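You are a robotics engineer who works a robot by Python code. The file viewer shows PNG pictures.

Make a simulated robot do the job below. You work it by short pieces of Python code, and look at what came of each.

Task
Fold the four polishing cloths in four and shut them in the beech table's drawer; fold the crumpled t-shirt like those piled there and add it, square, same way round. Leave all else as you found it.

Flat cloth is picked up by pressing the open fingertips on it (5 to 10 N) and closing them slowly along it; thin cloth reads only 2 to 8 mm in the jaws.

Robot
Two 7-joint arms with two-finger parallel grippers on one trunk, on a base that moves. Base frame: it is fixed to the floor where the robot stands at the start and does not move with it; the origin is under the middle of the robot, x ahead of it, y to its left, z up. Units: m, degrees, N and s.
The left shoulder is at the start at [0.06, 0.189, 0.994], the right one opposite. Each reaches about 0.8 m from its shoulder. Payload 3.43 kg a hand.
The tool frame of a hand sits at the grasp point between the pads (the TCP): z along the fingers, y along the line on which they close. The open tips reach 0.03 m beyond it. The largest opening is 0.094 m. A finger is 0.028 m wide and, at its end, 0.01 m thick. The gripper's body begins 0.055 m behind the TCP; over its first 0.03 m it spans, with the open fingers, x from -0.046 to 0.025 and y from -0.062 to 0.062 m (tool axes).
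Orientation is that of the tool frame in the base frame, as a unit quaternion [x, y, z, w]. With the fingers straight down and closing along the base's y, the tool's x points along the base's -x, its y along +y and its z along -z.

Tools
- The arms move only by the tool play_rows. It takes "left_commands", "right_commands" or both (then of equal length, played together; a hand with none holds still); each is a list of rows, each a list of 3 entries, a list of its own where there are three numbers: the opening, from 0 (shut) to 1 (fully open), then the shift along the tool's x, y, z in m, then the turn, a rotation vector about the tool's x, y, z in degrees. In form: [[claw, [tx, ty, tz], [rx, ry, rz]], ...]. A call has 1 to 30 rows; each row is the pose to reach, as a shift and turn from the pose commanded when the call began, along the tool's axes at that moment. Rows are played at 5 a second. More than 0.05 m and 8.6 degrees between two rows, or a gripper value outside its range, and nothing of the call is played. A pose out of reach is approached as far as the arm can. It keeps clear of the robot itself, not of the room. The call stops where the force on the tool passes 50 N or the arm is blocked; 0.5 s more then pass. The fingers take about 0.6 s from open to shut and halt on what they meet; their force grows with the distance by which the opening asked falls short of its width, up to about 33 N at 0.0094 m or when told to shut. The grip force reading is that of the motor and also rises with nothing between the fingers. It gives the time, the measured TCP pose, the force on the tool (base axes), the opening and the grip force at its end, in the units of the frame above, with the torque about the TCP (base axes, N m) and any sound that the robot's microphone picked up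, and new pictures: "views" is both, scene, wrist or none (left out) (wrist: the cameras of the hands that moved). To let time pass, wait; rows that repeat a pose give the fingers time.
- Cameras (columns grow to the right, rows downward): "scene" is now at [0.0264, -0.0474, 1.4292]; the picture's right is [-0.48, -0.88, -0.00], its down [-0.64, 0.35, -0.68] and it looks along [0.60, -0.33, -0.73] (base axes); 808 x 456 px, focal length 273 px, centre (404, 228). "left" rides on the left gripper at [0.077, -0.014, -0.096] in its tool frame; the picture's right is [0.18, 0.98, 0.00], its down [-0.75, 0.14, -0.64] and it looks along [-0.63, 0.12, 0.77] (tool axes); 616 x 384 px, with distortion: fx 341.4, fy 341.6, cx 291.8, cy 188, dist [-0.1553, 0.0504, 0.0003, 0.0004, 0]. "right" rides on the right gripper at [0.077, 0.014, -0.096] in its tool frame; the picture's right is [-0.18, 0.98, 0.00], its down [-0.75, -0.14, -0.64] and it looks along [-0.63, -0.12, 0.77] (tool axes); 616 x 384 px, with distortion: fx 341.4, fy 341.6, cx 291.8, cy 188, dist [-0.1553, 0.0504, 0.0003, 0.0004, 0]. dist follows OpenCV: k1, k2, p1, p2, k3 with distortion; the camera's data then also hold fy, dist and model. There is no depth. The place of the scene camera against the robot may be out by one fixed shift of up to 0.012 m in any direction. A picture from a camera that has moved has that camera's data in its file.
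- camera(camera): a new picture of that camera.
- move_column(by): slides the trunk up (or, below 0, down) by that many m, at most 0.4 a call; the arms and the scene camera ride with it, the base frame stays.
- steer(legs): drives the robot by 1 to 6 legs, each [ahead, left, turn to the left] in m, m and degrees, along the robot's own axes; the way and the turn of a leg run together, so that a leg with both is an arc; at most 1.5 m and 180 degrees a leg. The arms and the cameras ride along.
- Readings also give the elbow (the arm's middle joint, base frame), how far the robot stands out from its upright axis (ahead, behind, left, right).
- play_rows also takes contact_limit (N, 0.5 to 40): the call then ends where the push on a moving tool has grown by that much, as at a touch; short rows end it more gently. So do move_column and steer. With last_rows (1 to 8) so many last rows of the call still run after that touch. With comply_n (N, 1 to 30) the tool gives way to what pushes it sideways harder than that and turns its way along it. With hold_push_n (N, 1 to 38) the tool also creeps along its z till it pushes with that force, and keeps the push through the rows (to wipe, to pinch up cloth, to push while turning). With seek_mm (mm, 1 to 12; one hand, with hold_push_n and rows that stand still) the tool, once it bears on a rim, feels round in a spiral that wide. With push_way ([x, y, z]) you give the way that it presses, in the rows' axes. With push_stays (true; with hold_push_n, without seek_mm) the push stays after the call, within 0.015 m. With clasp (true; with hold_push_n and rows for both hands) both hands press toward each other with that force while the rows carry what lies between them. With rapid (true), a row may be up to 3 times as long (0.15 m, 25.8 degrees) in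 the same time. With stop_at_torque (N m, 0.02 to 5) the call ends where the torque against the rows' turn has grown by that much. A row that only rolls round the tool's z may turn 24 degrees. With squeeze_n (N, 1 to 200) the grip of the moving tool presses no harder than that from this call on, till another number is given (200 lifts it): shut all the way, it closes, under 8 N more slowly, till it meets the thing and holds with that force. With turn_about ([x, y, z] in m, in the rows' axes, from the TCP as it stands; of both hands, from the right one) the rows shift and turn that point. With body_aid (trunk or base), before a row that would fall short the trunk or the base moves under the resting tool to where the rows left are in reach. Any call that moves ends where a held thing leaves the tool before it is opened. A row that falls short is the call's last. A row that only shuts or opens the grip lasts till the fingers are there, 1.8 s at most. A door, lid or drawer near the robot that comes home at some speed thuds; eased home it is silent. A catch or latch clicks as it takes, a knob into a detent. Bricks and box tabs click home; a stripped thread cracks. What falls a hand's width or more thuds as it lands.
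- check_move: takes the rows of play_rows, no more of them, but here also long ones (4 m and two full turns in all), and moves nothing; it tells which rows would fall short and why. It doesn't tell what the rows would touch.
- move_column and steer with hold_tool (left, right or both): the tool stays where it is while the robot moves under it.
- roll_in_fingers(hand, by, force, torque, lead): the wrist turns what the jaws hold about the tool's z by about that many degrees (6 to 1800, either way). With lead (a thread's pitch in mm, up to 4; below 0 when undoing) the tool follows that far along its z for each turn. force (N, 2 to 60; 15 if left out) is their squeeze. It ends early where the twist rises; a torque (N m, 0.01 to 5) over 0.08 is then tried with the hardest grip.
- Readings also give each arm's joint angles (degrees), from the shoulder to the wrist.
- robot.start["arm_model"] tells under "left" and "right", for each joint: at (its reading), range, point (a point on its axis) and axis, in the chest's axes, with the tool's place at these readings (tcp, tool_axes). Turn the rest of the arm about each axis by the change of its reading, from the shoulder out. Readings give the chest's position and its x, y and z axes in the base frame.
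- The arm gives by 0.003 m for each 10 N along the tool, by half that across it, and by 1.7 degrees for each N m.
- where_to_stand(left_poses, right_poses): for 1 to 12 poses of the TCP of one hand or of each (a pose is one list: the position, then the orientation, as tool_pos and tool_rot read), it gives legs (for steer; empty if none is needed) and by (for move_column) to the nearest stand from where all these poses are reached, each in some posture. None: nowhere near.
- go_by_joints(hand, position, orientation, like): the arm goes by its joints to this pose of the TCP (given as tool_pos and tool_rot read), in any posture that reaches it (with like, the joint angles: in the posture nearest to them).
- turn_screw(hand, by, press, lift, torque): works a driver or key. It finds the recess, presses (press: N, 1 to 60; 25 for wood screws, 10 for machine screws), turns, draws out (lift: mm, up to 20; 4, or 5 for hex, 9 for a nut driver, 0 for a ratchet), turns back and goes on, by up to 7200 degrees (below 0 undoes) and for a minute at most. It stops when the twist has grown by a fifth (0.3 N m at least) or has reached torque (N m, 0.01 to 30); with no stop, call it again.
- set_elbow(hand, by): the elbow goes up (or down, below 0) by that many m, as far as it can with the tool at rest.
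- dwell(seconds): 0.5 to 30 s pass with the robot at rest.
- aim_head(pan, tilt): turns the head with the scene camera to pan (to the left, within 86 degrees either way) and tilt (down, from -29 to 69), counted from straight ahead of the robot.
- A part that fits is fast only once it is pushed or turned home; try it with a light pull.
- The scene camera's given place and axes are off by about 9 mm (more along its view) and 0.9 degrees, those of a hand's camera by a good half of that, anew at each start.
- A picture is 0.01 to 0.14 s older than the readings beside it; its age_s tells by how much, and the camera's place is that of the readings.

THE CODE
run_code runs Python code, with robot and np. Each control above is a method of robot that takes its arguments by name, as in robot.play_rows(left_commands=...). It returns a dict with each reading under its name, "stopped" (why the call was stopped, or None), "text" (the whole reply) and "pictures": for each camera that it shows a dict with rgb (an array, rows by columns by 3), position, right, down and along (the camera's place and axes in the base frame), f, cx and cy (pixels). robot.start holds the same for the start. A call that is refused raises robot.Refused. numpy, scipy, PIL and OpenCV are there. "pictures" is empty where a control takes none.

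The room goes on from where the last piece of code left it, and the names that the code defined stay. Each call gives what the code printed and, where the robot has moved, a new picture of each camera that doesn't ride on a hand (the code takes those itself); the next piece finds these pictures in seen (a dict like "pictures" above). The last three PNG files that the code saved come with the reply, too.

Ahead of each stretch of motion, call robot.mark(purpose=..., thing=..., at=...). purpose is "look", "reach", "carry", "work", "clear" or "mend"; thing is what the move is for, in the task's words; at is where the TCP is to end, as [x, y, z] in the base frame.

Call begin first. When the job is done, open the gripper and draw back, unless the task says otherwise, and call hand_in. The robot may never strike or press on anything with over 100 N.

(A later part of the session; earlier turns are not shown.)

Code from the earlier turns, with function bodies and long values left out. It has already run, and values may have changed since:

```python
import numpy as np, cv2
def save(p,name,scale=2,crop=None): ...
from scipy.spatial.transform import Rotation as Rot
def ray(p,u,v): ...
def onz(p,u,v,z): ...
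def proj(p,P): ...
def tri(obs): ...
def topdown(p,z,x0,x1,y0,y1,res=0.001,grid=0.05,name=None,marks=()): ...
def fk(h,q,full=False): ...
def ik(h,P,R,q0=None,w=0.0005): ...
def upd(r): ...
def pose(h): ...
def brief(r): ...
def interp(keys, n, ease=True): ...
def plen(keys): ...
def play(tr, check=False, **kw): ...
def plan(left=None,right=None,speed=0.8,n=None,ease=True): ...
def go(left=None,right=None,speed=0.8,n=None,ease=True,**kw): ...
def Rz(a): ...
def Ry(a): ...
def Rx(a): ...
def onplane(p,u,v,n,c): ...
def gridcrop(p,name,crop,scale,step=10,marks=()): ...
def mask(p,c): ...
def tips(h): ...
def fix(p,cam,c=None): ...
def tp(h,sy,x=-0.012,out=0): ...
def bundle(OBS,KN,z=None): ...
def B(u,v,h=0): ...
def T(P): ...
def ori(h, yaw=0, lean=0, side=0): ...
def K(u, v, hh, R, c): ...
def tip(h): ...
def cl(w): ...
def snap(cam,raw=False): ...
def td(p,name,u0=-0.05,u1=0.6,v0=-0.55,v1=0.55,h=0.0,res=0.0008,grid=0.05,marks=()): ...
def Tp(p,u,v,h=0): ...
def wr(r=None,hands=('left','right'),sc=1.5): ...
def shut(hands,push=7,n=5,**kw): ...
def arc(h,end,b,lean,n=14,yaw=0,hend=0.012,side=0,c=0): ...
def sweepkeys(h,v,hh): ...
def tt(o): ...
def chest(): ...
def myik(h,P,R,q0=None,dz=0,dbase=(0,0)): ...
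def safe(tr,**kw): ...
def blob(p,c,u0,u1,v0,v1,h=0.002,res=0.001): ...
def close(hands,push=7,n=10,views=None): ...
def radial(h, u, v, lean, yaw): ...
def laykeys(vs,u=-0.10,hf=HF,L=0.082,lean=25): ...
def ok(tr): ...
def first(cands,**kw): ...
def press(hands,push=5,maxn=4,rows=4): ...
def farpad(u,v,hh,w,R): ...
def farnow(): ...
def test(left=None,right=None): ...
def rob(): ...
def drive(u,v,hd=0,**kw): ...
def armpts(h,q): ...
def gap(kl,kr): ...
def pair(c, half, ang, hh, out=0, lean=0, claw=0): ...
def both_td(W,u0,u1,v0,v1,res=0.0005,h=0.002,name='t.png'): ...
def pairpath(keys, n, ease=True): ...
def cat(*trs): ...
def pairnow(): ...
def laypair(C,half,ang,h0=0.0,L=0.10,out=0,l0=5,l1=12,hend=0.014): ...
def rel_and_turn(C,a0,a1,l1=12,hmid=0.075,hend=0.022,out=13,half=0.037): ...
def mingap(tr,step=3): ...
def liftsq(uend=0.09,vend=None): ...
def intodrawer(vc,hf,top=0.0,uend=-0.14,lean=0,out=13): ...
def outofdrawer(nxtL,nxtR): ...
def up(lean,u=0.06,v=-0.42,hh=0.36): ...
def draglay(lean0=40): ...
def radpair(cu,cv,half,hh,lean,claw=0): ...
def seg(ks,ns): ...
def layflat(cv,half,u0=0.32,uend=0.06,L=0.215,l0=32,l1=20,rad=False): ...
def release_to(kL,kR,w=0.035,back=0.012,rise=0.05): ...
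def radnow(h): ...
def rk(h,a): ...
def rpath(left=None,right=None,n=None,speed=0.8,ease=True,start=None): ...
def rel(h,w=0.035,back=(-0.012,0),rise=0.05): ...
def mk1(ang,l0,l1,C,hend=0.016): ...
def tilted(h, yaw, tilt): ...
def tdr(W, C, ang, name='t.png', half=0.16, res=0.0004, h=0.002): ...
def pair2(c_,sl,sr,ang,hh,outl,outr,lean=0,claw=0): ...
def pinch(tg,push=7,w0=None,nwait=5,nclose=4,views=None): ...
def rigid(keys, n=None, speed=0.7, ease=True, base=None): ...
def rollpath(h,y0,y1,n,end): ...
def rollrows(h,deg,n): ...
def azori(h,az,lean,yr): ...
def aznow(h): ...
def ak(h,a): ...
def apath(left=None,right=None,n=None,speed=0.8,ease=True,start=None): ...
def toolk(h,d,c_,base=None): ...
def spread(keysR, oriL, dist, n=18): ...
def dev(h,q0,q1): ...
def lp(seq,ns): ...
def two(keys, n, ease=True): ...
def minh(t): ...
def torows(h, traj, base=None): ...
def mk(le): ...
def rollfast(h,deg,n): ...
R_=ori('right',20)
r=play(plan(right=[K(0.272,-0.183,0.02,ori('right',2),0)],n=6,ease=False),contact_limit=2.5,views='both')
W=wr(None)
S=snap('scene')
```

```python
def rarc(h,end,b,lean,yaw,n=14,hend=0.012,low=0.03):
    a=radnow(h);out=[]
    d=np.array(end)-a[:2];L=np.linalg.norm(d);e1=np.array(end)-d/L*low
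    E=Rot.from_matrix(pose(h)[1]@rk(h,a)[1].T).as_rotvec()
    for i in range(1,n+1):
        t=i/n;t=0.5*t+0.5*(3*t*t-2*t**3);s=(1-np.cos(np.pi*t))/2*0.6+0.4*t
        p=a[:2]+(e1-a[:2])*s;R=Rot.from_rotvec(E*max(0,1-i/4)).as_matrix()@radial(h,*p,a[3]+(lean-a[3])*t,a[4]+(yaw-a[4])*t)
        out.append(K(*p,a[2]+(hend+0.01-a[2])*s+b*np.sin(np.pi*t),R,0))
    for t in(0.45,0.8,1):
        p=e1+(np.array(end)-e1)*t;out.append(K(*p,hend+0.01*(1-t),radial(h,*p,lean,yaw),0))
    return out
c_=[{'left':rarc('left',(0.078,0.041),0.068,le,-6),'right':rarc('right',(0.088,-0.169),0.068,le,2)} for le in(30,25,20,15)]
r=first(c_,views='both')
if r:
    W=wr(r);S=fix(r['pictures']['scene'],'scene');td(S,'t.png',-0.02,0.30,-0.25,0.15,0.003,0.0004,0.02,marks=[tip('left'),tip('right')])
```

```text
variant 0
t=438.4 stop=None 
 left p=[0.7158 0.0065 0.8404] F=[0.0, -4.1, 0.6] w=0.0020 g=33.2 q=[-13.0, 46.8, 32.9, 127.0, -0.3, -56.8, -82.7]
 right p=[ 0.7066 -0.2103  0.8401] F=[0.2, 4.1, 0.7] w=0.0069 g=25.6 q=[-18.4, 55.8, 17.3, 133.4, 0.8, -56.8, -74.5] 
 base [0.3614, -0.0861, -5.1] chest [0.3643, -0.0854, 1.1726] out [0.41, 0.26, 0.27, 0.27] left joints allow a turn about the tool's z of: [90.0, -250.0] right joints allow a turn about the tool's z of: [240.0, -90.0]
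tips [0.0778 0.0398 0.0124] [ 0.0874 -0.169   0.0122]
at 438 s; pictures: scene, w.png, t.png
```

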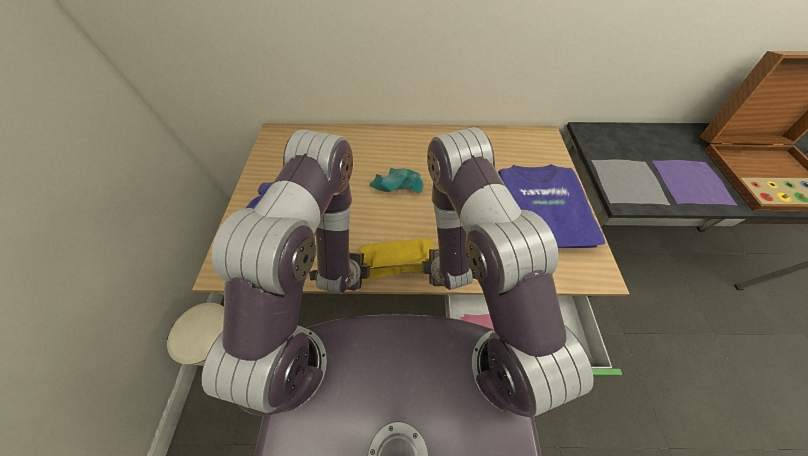

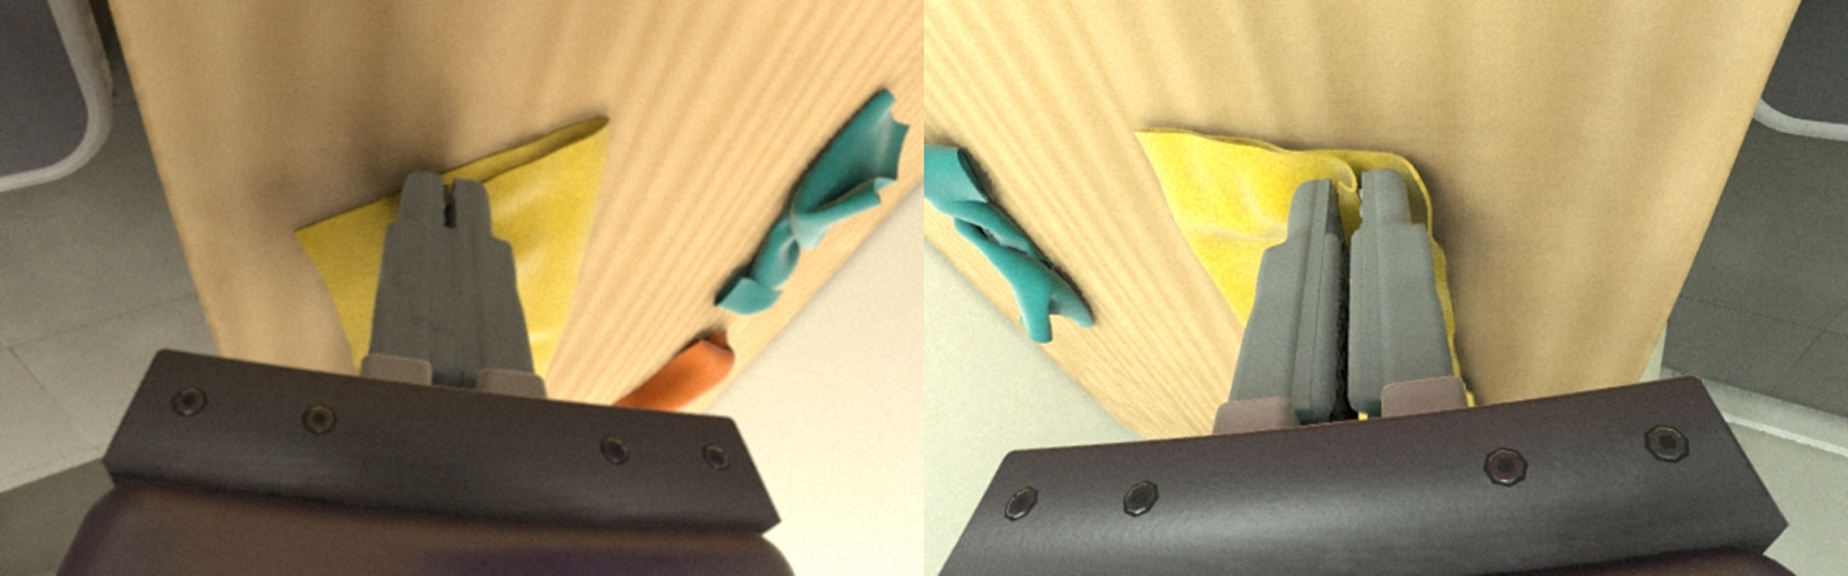

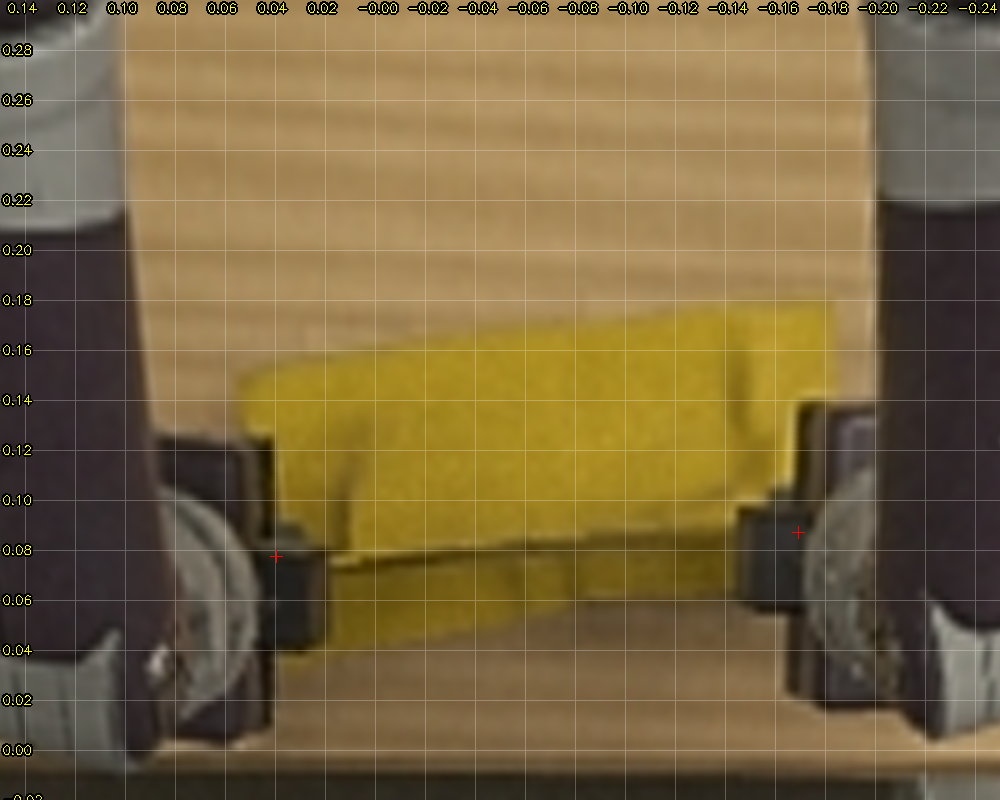

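```python
both_td(W,0.0,0.2,-0.22,0.09,0.00035,0.002)
print('L near corner',Tp(W['left'],294/1.5,233/1.5,0.001),'L fold',Tp(W['left'],608/1.5,119/1.5,0.003))
print('R fold',Tp(W['right'],(1136-924)/1.5,131/1.5,0.003),'R near',Tp(W['right'],(1410-924)/1.5,158/1.5,0.003))
```

```text
L near corner [0.0392 0.0309 0.001 ] L fold [0.1525 0.0502 0.003 ]
R fold [ 0.1838 -0.18    0.003 ] R near [ 0.0714 -0.1841  0.003 ]
at 438 s; pictures: t.png
```

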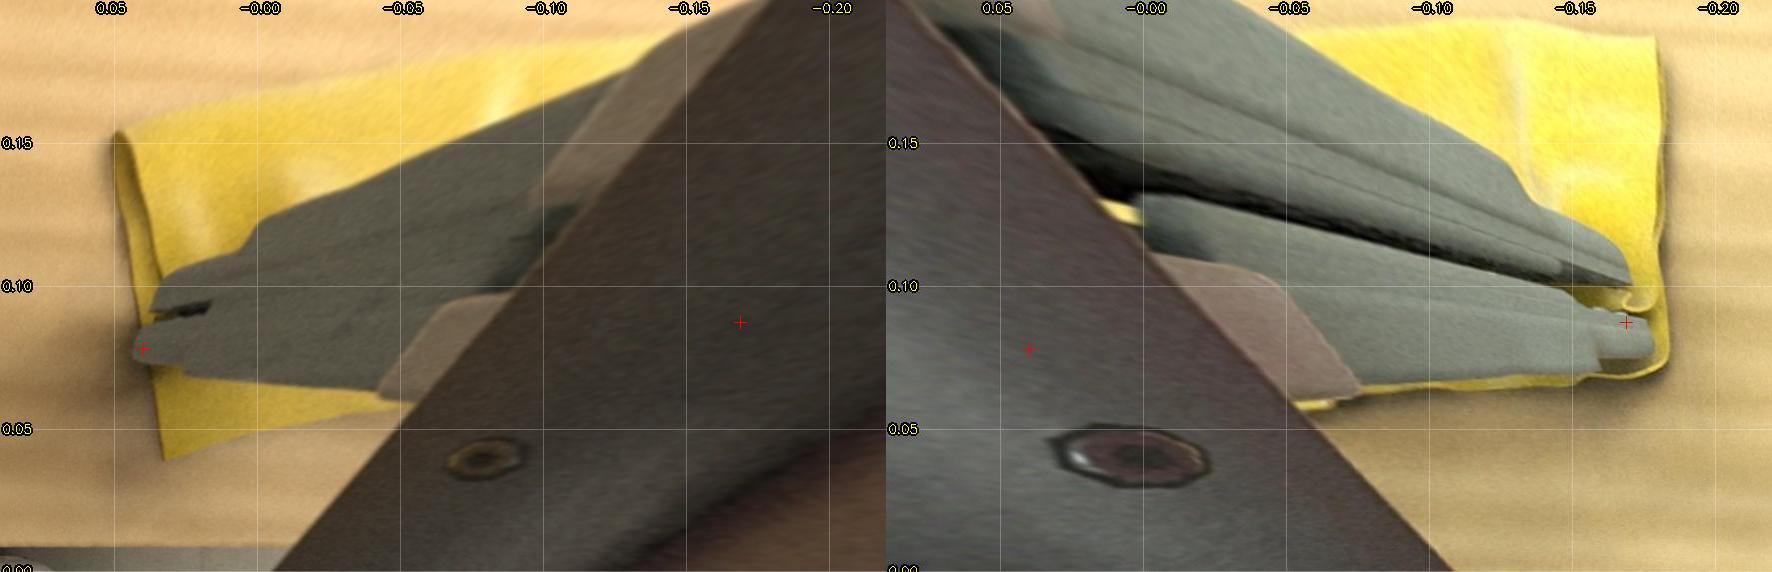

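```python
aL,aR=radnow('left'),radnow('right')
r=first([rpath(left=[[0.054,0.031,0.011,30,2,0]],right=[[0.085,-0.172,0.011,30,4,0]],n=4)],views='both')
if r:
    W=wr(r);S=fix(r['pictures']['scene'],'scene');td(S,'t.png',-0.02,0.30,-0.25,0.15,0.003,0.0004,0.02,marks=[tip('left'),tip('right')])
    
```

```text
variant 0
t=439.6 stop=None 
 left p=[0.6921 0.0012 0.8387] F=[0.3, -2.6, 0.4] w=0.0020 g=33.4 q=[-15.7, 47.1, 35.7, 128.4, -0.2, -61.2, -72.3]
 right p=[ 0.7042 -0.2127  0.8384] F=[0.0, 2.8, 0.6] w=0.0069 g=24.8 q=[-17.9, 56.0, 17.5, 133.4, 0.6, -56.9, -76.2] 
 base [0.3614, -0.0861, -5.1] chest [0.3641, -0.0854, 1.1726] out [0.41, 0.26, 0.27, 0.27] left joints allow a turn about the tool's z of: [100.0, -240.0] right joints allow a turn about the tool's z of: [240.0, -90.0]
tips [0.0544 0.0318 0.0107] [ 0.0851 -0.1718  0.0104]
at 440 s; pictures: scene, w.png, t.png
```

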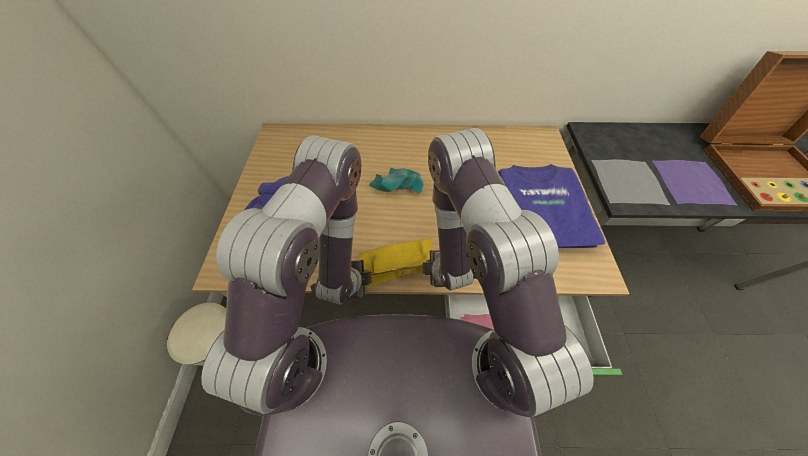

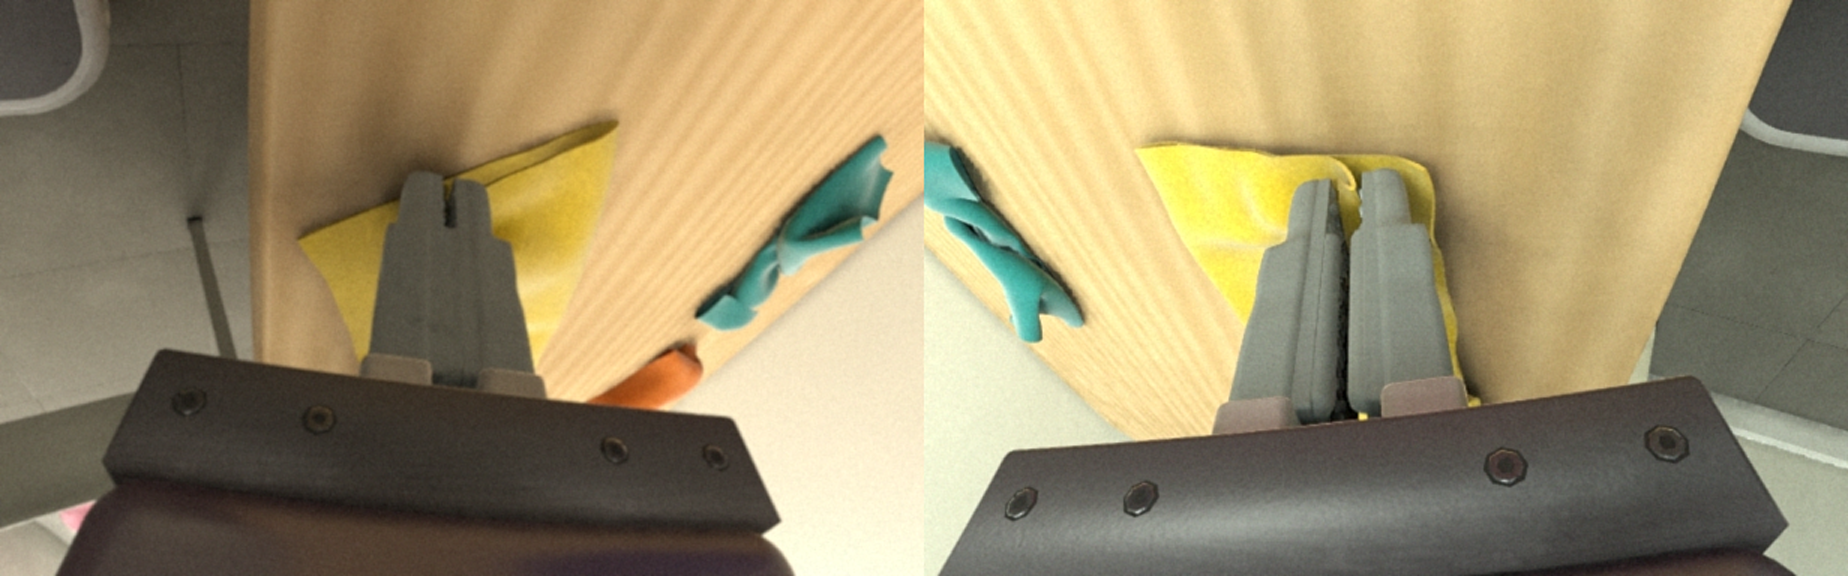

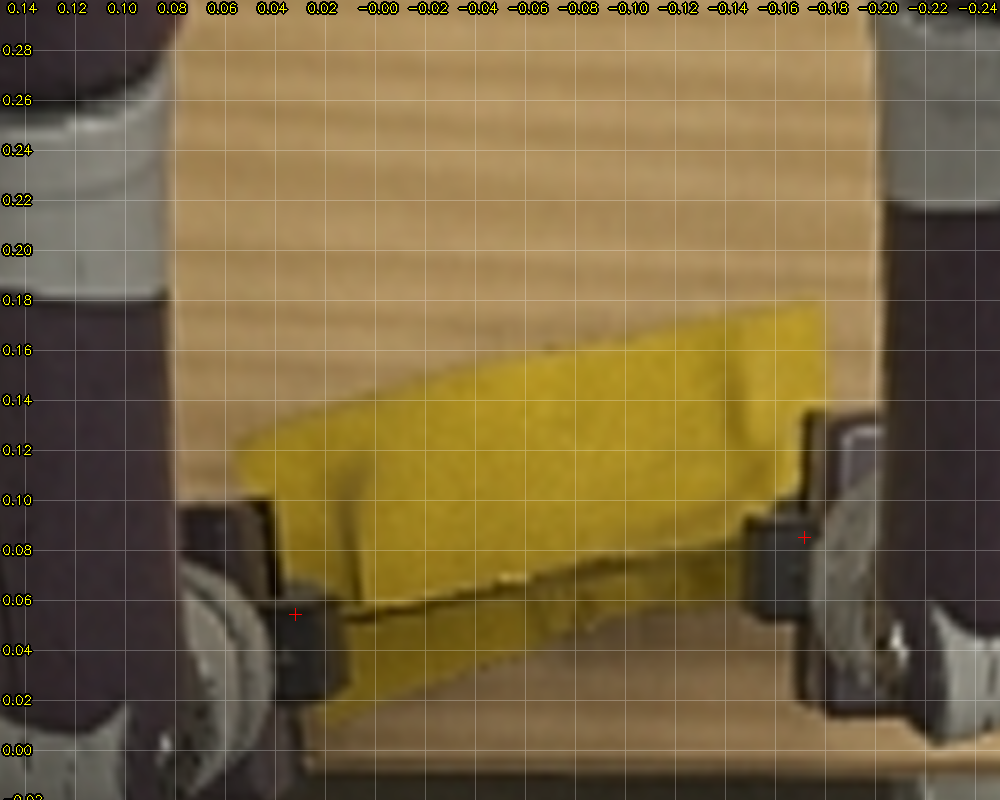

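```python
robot.mark(purpose='clear',thing='yellow polishing cloth',at=list(map(float,B(0.05,0.05,0.12))))
aL,aR=radnow('left'),radnow('right');c=cl(0.03)
t1=rpath(left=[[aL[0]-0.008,aL[1],aL[2]+0.001,30,2,c]],right=[[aR[0]-0.008,aR[1],aR[2]+0.001,30,4,c]],n=3,ease=False)
st={'left':[aL[0]-0.008,aL[1],aL[2]+0.001,30,2,c],'right':[aR[0]-0.008,aR[1],aR[2]+0.001,30,4,c]}
t2=rpath(left=[[aL[0]-0.028,aL[1]+0.002,0.02,27,2,c],[0.035,0.06,0.06,15,2,c],[0.065,0.075,0.11,0,0,c]],right=[[aR[0]-0.028,aR[1],0.018,27,4,c],[0.065,-0.19,0.06,15,4,c],[0.10,-0.21,0.11,0,0,c]],n=9,start=st)
r=first([cat(t1,t2)],views='both')
if r:
    W=wr(r);S=fix(r['pictures']['scene'],'scene');td(S,'t.png',-0.04,0.24,-0.25,0.15,0.003,0.0004,0.02,marks=[tip('left'),tip('right')])
```

```text
variant 0
t=442.8 stop=None 
 left p=[0.7196 0.0384 0.9424] F=[-0.2, -0.9, 0.2] w=0.0290 g=0.0 q=[-6.8, 27.9, 13.6, 128.9, 0.0, 9.4, -82.8]
 right p=[ 0.7311 -0.249   0.942 ] F=[0.0, 0.6, 0.3] w=0.0287 g=0.1 q=[-10.3, 37.8, 0.8, 126.5, 0.3, 15.1, -80.4] 
 base [0.3614, -0.0861, -5.1] chest [0.3643, -0.0855, 1.1722] out [0.43, 0.26, 0.27, 0.26] left joints allow a turn about the tool's z of: [90.0, -260.0] right joints allow a turn about the tool's z of: [250.0, -90.0]
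tips [0.0643 0.0754 0.1104] [ 0.1005 -0.2099  0.11  ]
at 443 s; pictures: scene, w.png, t.png
```

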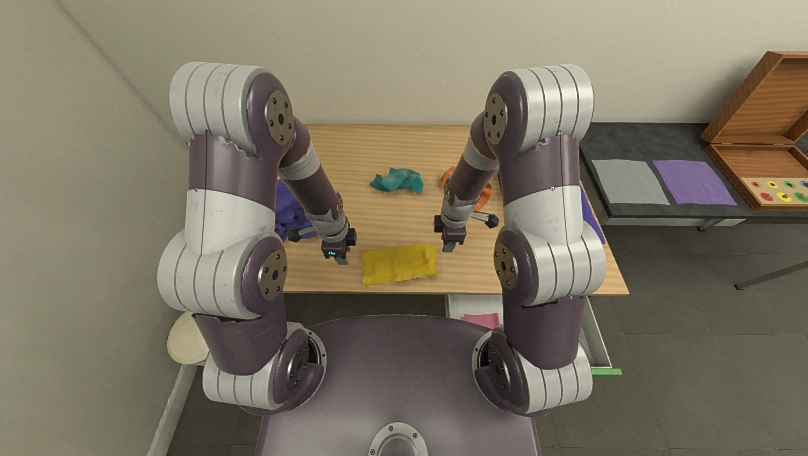

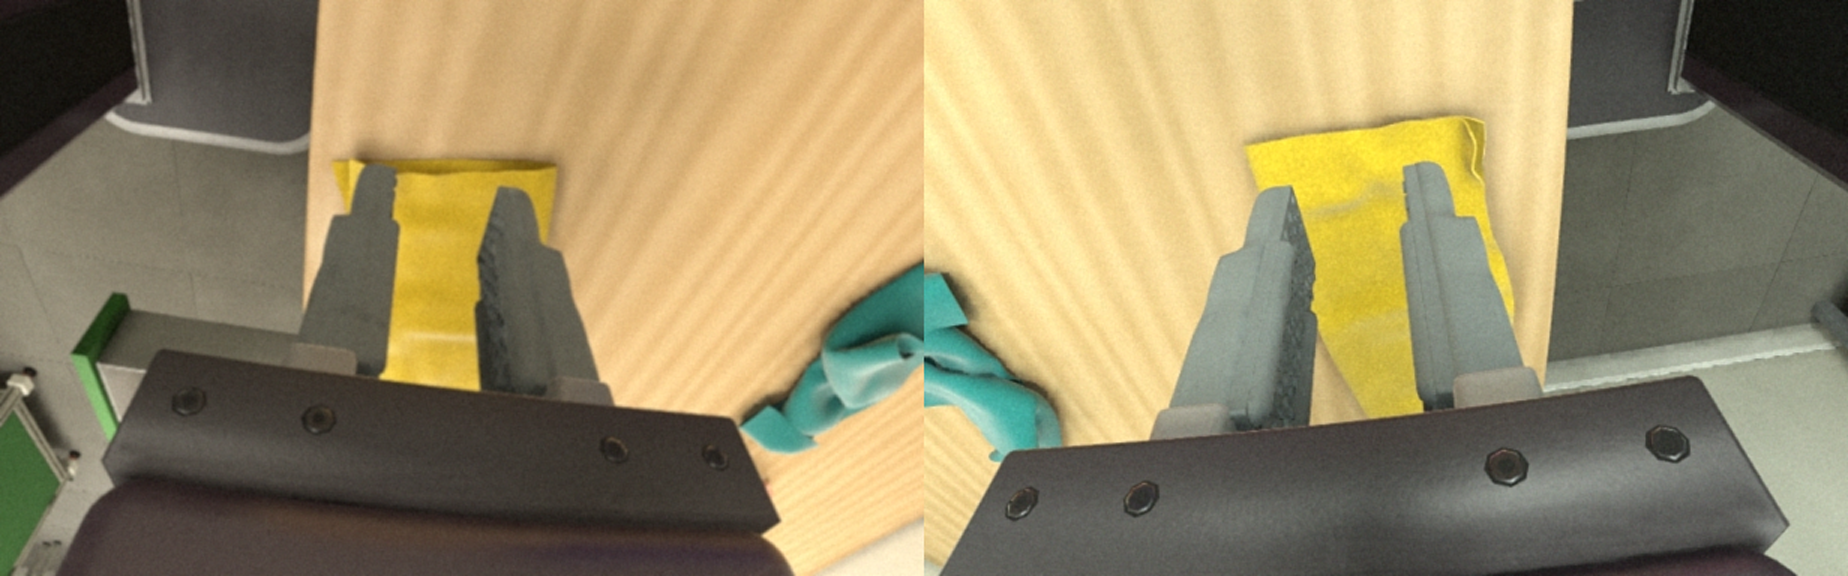

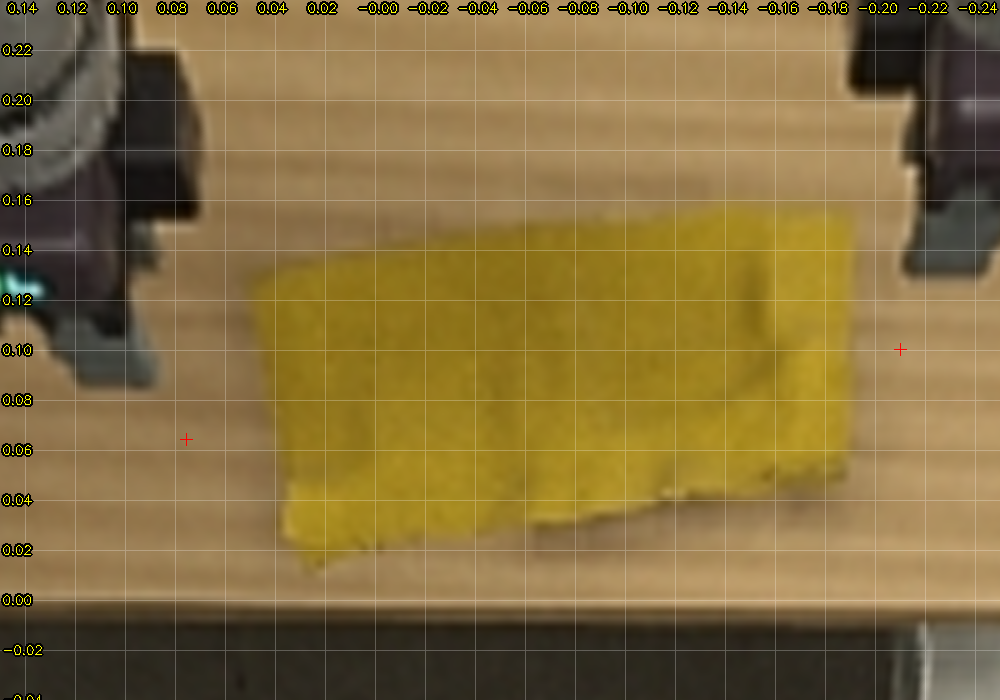

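```python
b=blob(S,'yellow',-0.02,0.24,-0.25,0.15)
robot.mark(purpose='reach',thing='yellow polishing cloth, middle line for the second fold',at=list(map(float,B(0.09,-0.075,0.05))))
hd=-40;C=np.array([0.0895,-0.075]);st=C-0.42*Rz(hd)[:2,0];print(st)
r=drive(st[0],st[1],hd);brief(r);print(tip('left'),tip('right'))
S=snap('scene');b=blob(S,'yellow',-0.02,0.24,-0.25,0.15);td(S,'t.png',-0.04,0.24,-0.25,0.15,0.003,0.0004,0.02,marks=[tip('left'),tip('right')])
```

```text
yellow centroid [ 0.0914 -0.0728] rect [ 0.092  -0.0763  0.1236  0.2456  9.0018] area 0.0274 {'FL': array([0.131, 0.048], dtype=float32), 'FR': array([ 0.157, -0.188], dtype=float32), 'NL': array([0.014, 0.028], dtype=float32), 'NR': array([ 0.05 , -0.187], dtype=float32)}
[-0.2322  0.195 ]
stopped None rob [ -0.1485   0.1559 -38.7   ]
t=445.2 stop=None 
 left p=[0.8717 0.0103 0.9422] F=[-0.8, -0.7, 0.5] w=0.0290 g=0.1 q=[-6.9, 27.9, 13.6, 128.8, 0.0, 9.4, -82.8]
 right p=[ 0.7009 -0.2205  0.942 ] F=[0.0, 0.2, 0.5] w=0.0287 g=0.0 q=[-10.3, 37.8, 0.8, 126.6, 0.3, 15.0, -80.4] 
 base [0.5147, 0.1371, -43.7] chest [0.5166, 0.1364, 1.1723] out [0.43, 0.26, 0.26, 0.27]
[0.2183 0.0606 0.1102] [ 0.068 -0.184  0.11 ]
yellow centroid [ 0.0898 -0.0733] rect [ 0.09   -0.0765  0.1223  0.244   7.4314] area 0.0270 {'FL': array([0.125, 0.05 ], dtype=float32), 'FR': array([ 0.155, -0.189], dtype=float32), 'NL': array([0.021, 0.025], dtype=float32), 'NR': array([ 0.047, -0.188], dtype=float32)}
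at 445 s; pictures: scene, t.png
```

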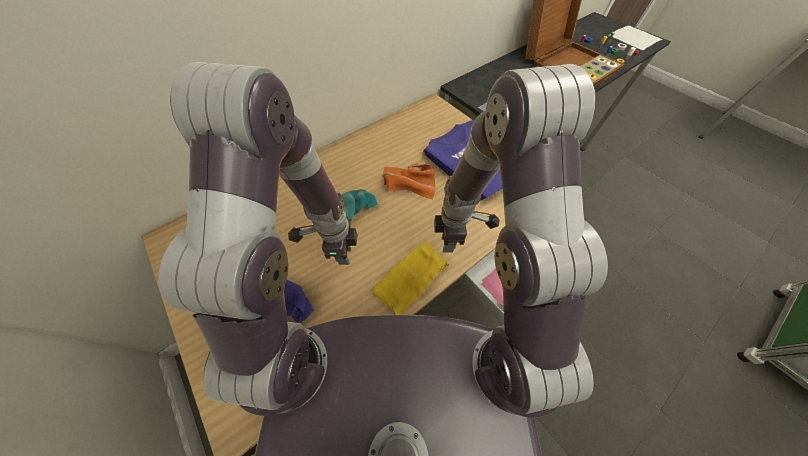

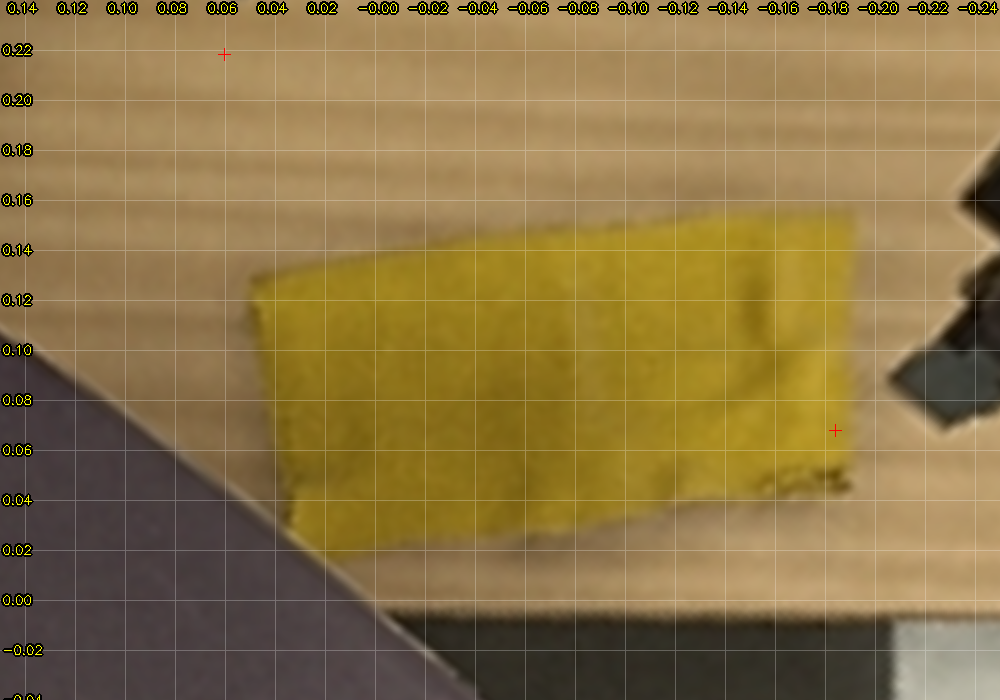

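```python
def drive(u,v,hd=0,**kw):
    p=rob();dd=Rz(-p[2])[:2,:2]@(np.array([u,v])-p[:2]);turn=hd-p[2]
    if abs(turn)<0.6: turn=0
    else:
        th=np.radians(turn);M=np.array([[np.sin(th),np.cos(th)-1],[1-np.cos(th),np.sin(th)]])/th;dd=np.linalg.solve(M,dd)
    r=upd(robot.steer(legs=[[float(dd[0]),float(dd[1]),float(turn)]],**kw));print('stopped',r['stopped'],'rob',rob());return r
C=np.array([0.0885,-0.0745]);ang=-84;c=cl(0.04);hf=0.037
def approach(C,ang,hh=0.025,out=13,half=0.037,c=cl(0.04),n=None):
    a,b=pair(C,half+0.02,ang,0.07,out*0.8,0,c),pair(C,half,ang,hh,out,0,c)
    return plan(left=[a[0],b[0]],right=[a[1],b[1]],n=n)
tr=approach(C,ang);print(ok(tr),mingap(tr),len(tr['left']));print(gap(tr['left'][-1],tr['right'][-1]))
```

```text
(True, 'every row is in reach') 0.024 10
(np.float64(0.024), array([ -26.,   43.,   26.,   97.,   35.,   22., -143.]), array([-24.,  47.,  15., 135.,  -9., -30., -12.]))
at 445 s; pictures: scene
```

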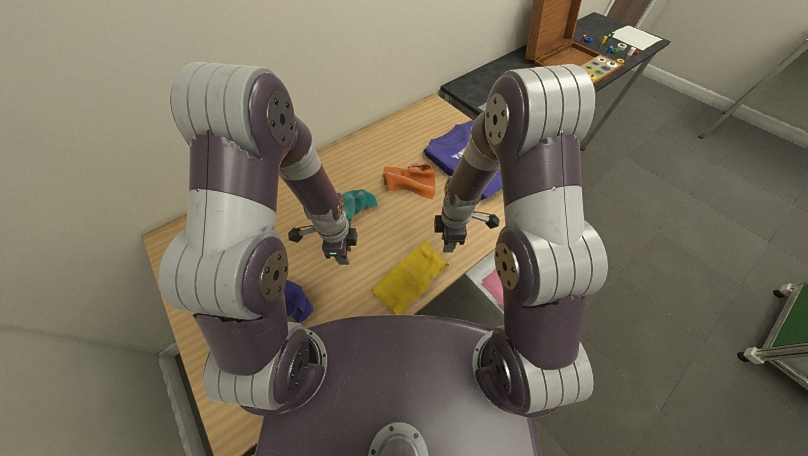

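```python
r=first([tr],views='both')
if r:
    W=wr(r);tdr(W,C,ang)
```

```text
variant 0
t=447.7 stop=None 
 left p=[ 0.7749 -0.1122  0.8564] F=[-0.7, -0.5, 0.2] w=0.0389 g=0.0 q=[-25.4, 45.3, 22.4, 99.4, 36.1, 21.1, -144.7]
 right p=[ 0.6873 -0.1134  0.8564] F=[0.3, 0.4, 0.4] w=0.0376 g=0.1 q=[-24.6, -12.2, 95.5, 83.4, 76.5, 4.5, -96.0] 
 base [0.5148, 0.1373, -43.7] chest [0.5168, 0.1373, 1.1722] out [0.44, 0.26, 0.28, 0.28] left joints allow a turn about the tool's z of: [30.0, -320.0] right joints allow a turn about the tool's z of: [350.0, -80.0]
tips [ 0.1257 -0.0706  0.0252] [ 0.0519 -0.0779  0.0252]
at 448 s; pictures: scene, w.png, t.png
```

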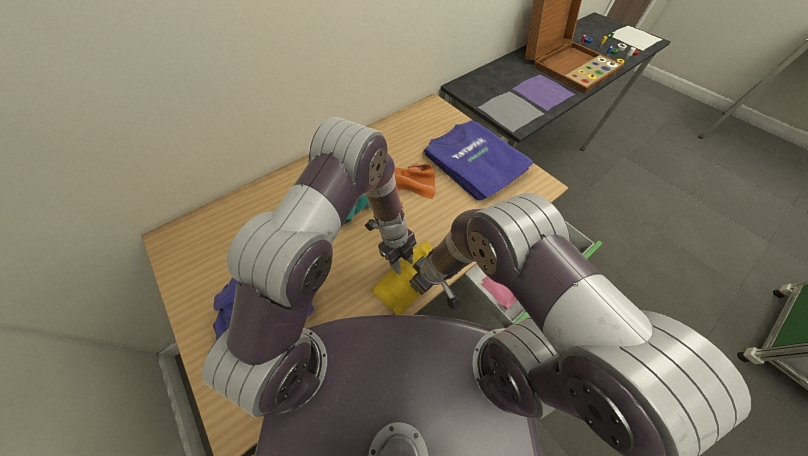

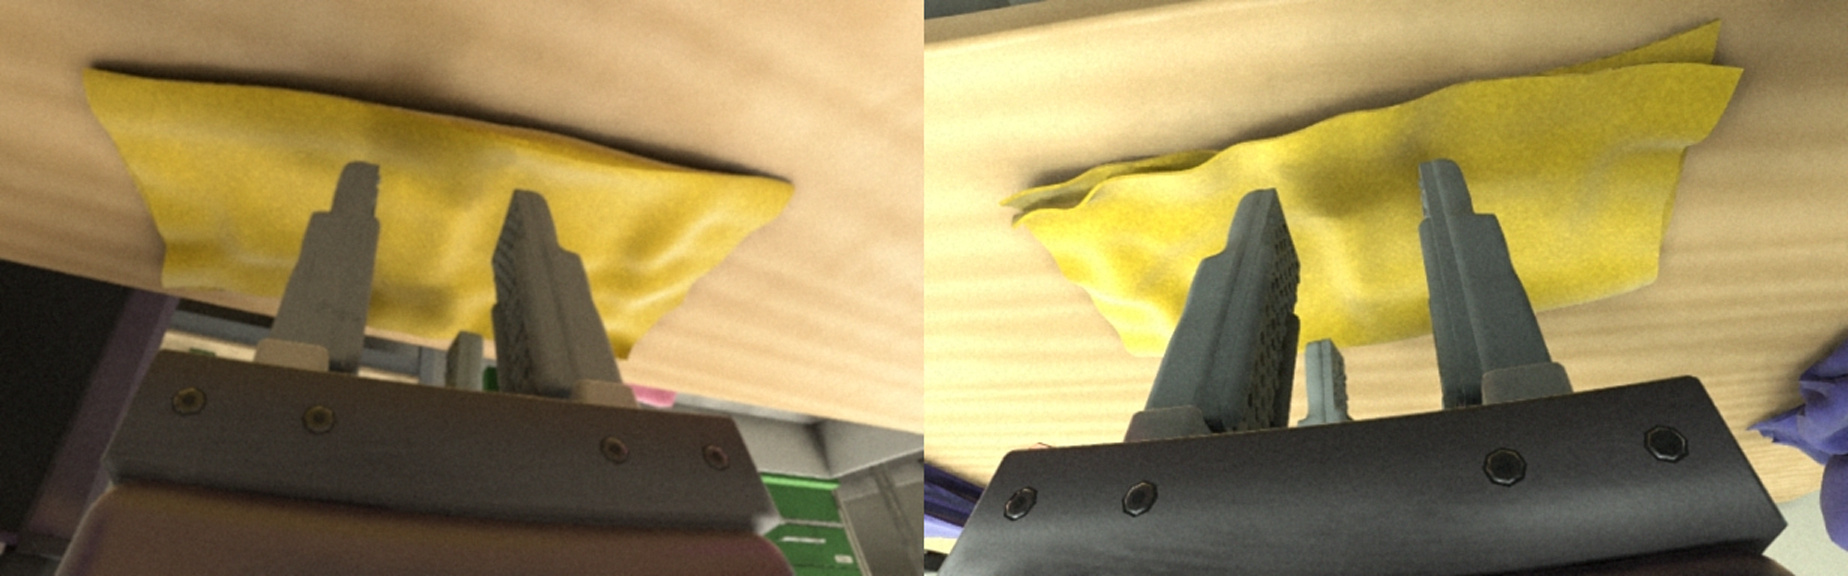

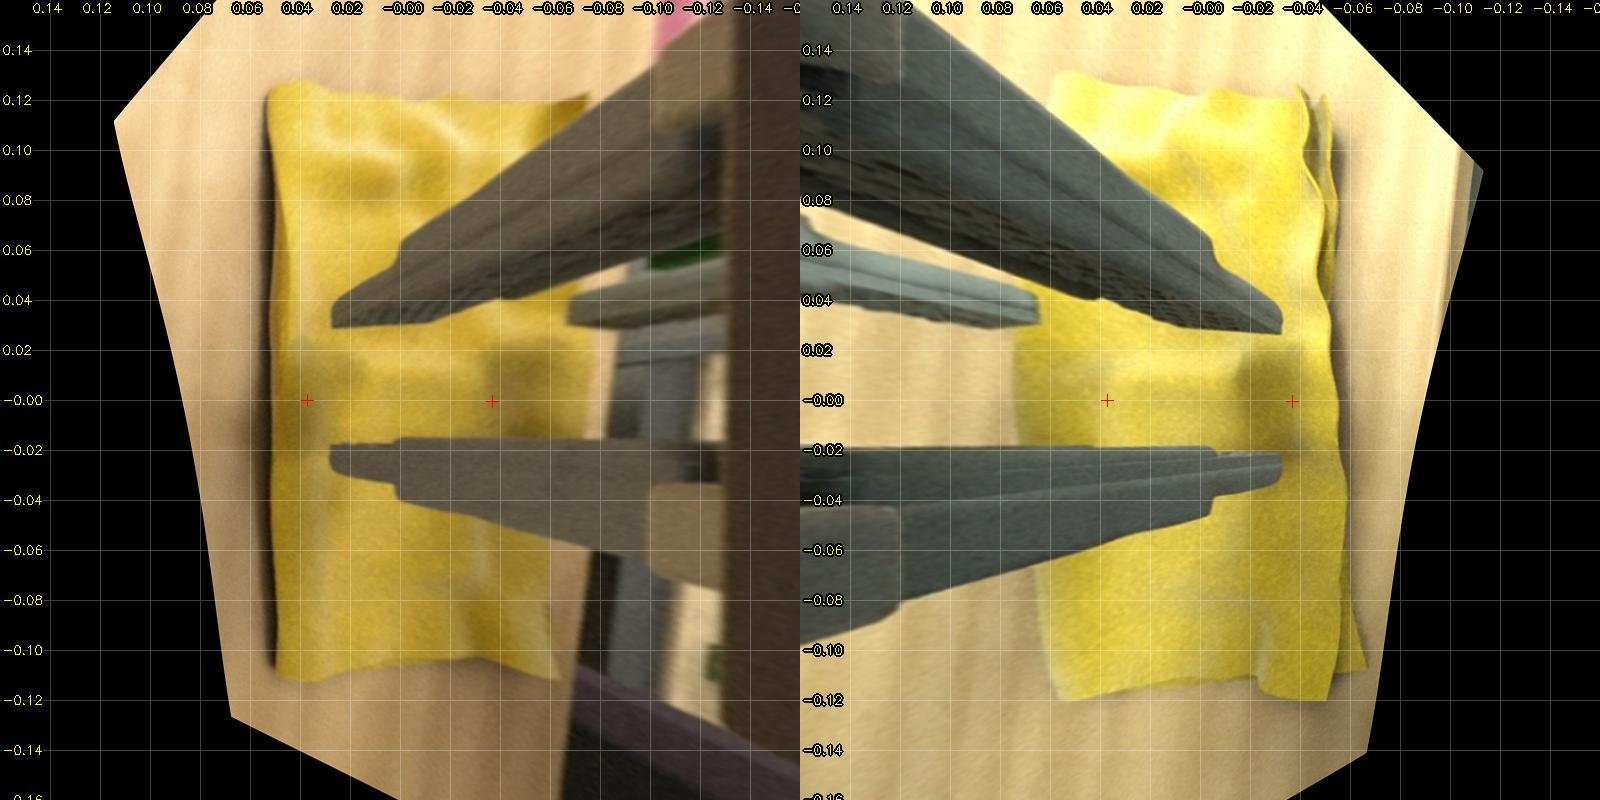

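```python
f=Rz(ang)[:2,0];e=Rz(ang)[:2,1];C2=C+0.004*f-0.002*e
a=pair(C2,0.036,ang,0.006,13,0,0)
def tg_from(k): 
    t=T(k[0]+0.03*k[1][:,2]);return (t[0],t[1],t[2],k[1])
r=pinch({'left':tg_from(a[0]),'right':tg_from(a[1])},push=7,nwait=2,nclose=4,views='wrist')
if r: W=wr(r);print(pairnow())
```

```text
pressed {'left': (array([ 0.1227, -0.0741,  0.0044]), [-0.3, -0.3, 8.5]), 'right': (array([ 0.0529, -0.0816,  0.0042]), [-1.9, 1.3, 14.8])}
t=455.6 stop=None 
 left p=[ 0.7712 -0.116   0.8357] F=[-1.4, -2.2, 7.6] w=0.0026 g=11.1 q=[-26.2, 48.2, 24.1, 96.0, 38.6, 19.8, -146.0]
 right p=[ 0.6875 -0.1179  0.8355] F=[0.6, 0.5, 5.7] w=0.0083 g=20.7 q=[-23.4, -5.0, 95.0, 80.1, 117.0, 5.3, -138.1] 
 base [0.5148, 0.1373, -43.7] chest [0.5164, 0.1375, 1.1725] out [0.44, 0.26, 0.28, 0.28] left joints allow a turn about the tool's z of: [30.0, -320.0] right joints allow a turn about the tool's z of: [350.0, -40.0]
[np.float64(0.08757626308001201), np.float64(-0.07855302282909879), np.float64(0.0351231041116419), np.float64(-83.76071241456899), np.float64(0.004366748088975193)]
at 456 s; pictures: scene, w.png
```

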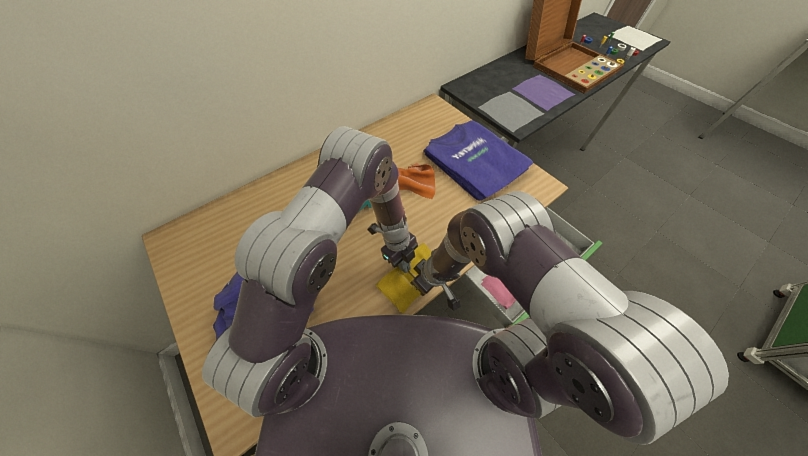

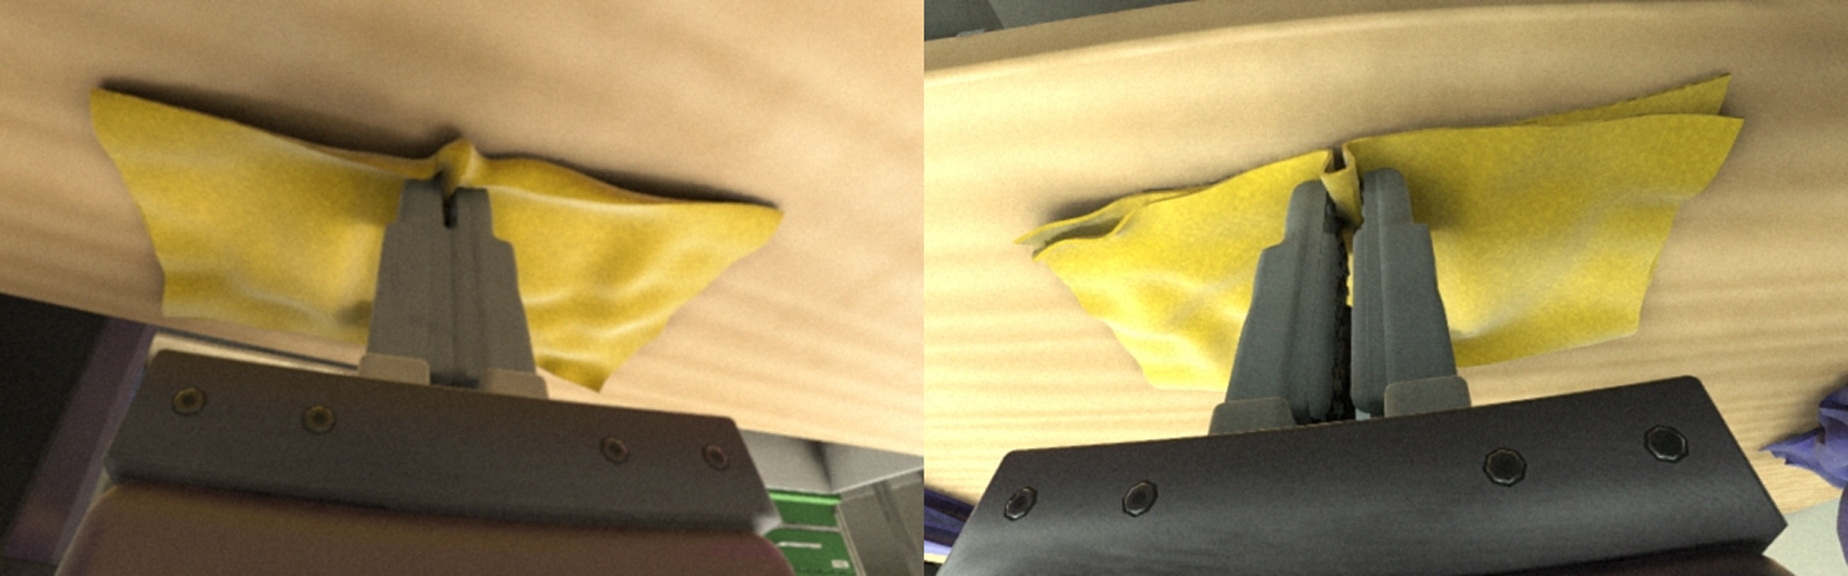

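```python
robot.mark(purpose='work',thing='yellow polishing cloth: lift by the middle line to fold in four',at=list(map(float,B(0.09,-0.078,0.15))))
pn=pairnow()
r=first([pairpath([pn+[13,0,0],[pn[0],pn[1],0.036,pn[3],0.03,13,0,0]],4)],views='wrist')
if r: W=wr(r);gridcrop(W['left'],'a.png',(200,40,400,200),5,20)
```

```text
variant 0
t=456.8 stop=None 
 left p=[ 0.7719 -0.116   0.8591] F=[-1.9, -0.6, 0.2] w=0.0023 g=9.9 q=[-26.0, 45.1, 22.4, 98.8, 35.0, 22.0, -142.4]
 right p=[ 0.6871 -0.118   0.8591] F=[1.9, 0.6, 0.4] w=0.0079 g=20.6 q=[-23.7, -6.5, 87.8, 88.6, 114.7, 4.7, -135.6] 
 base [0.5148, 0.1373, -43.7] chest [0.5172, 0.1372, 1.1725] out [0.44, 0.26, 0.28, 0.28] left joints allow a turn about the tool's z of: [30.0, -320.0] right joints allow a turn about the tool's z of: [350.0, -90.0]
tips [ 0.1229 -0.0745  0.0279] [ 0.0521 -0.0826  0.0279]
at 457 s; pictures: scene, w.png, a.png
```

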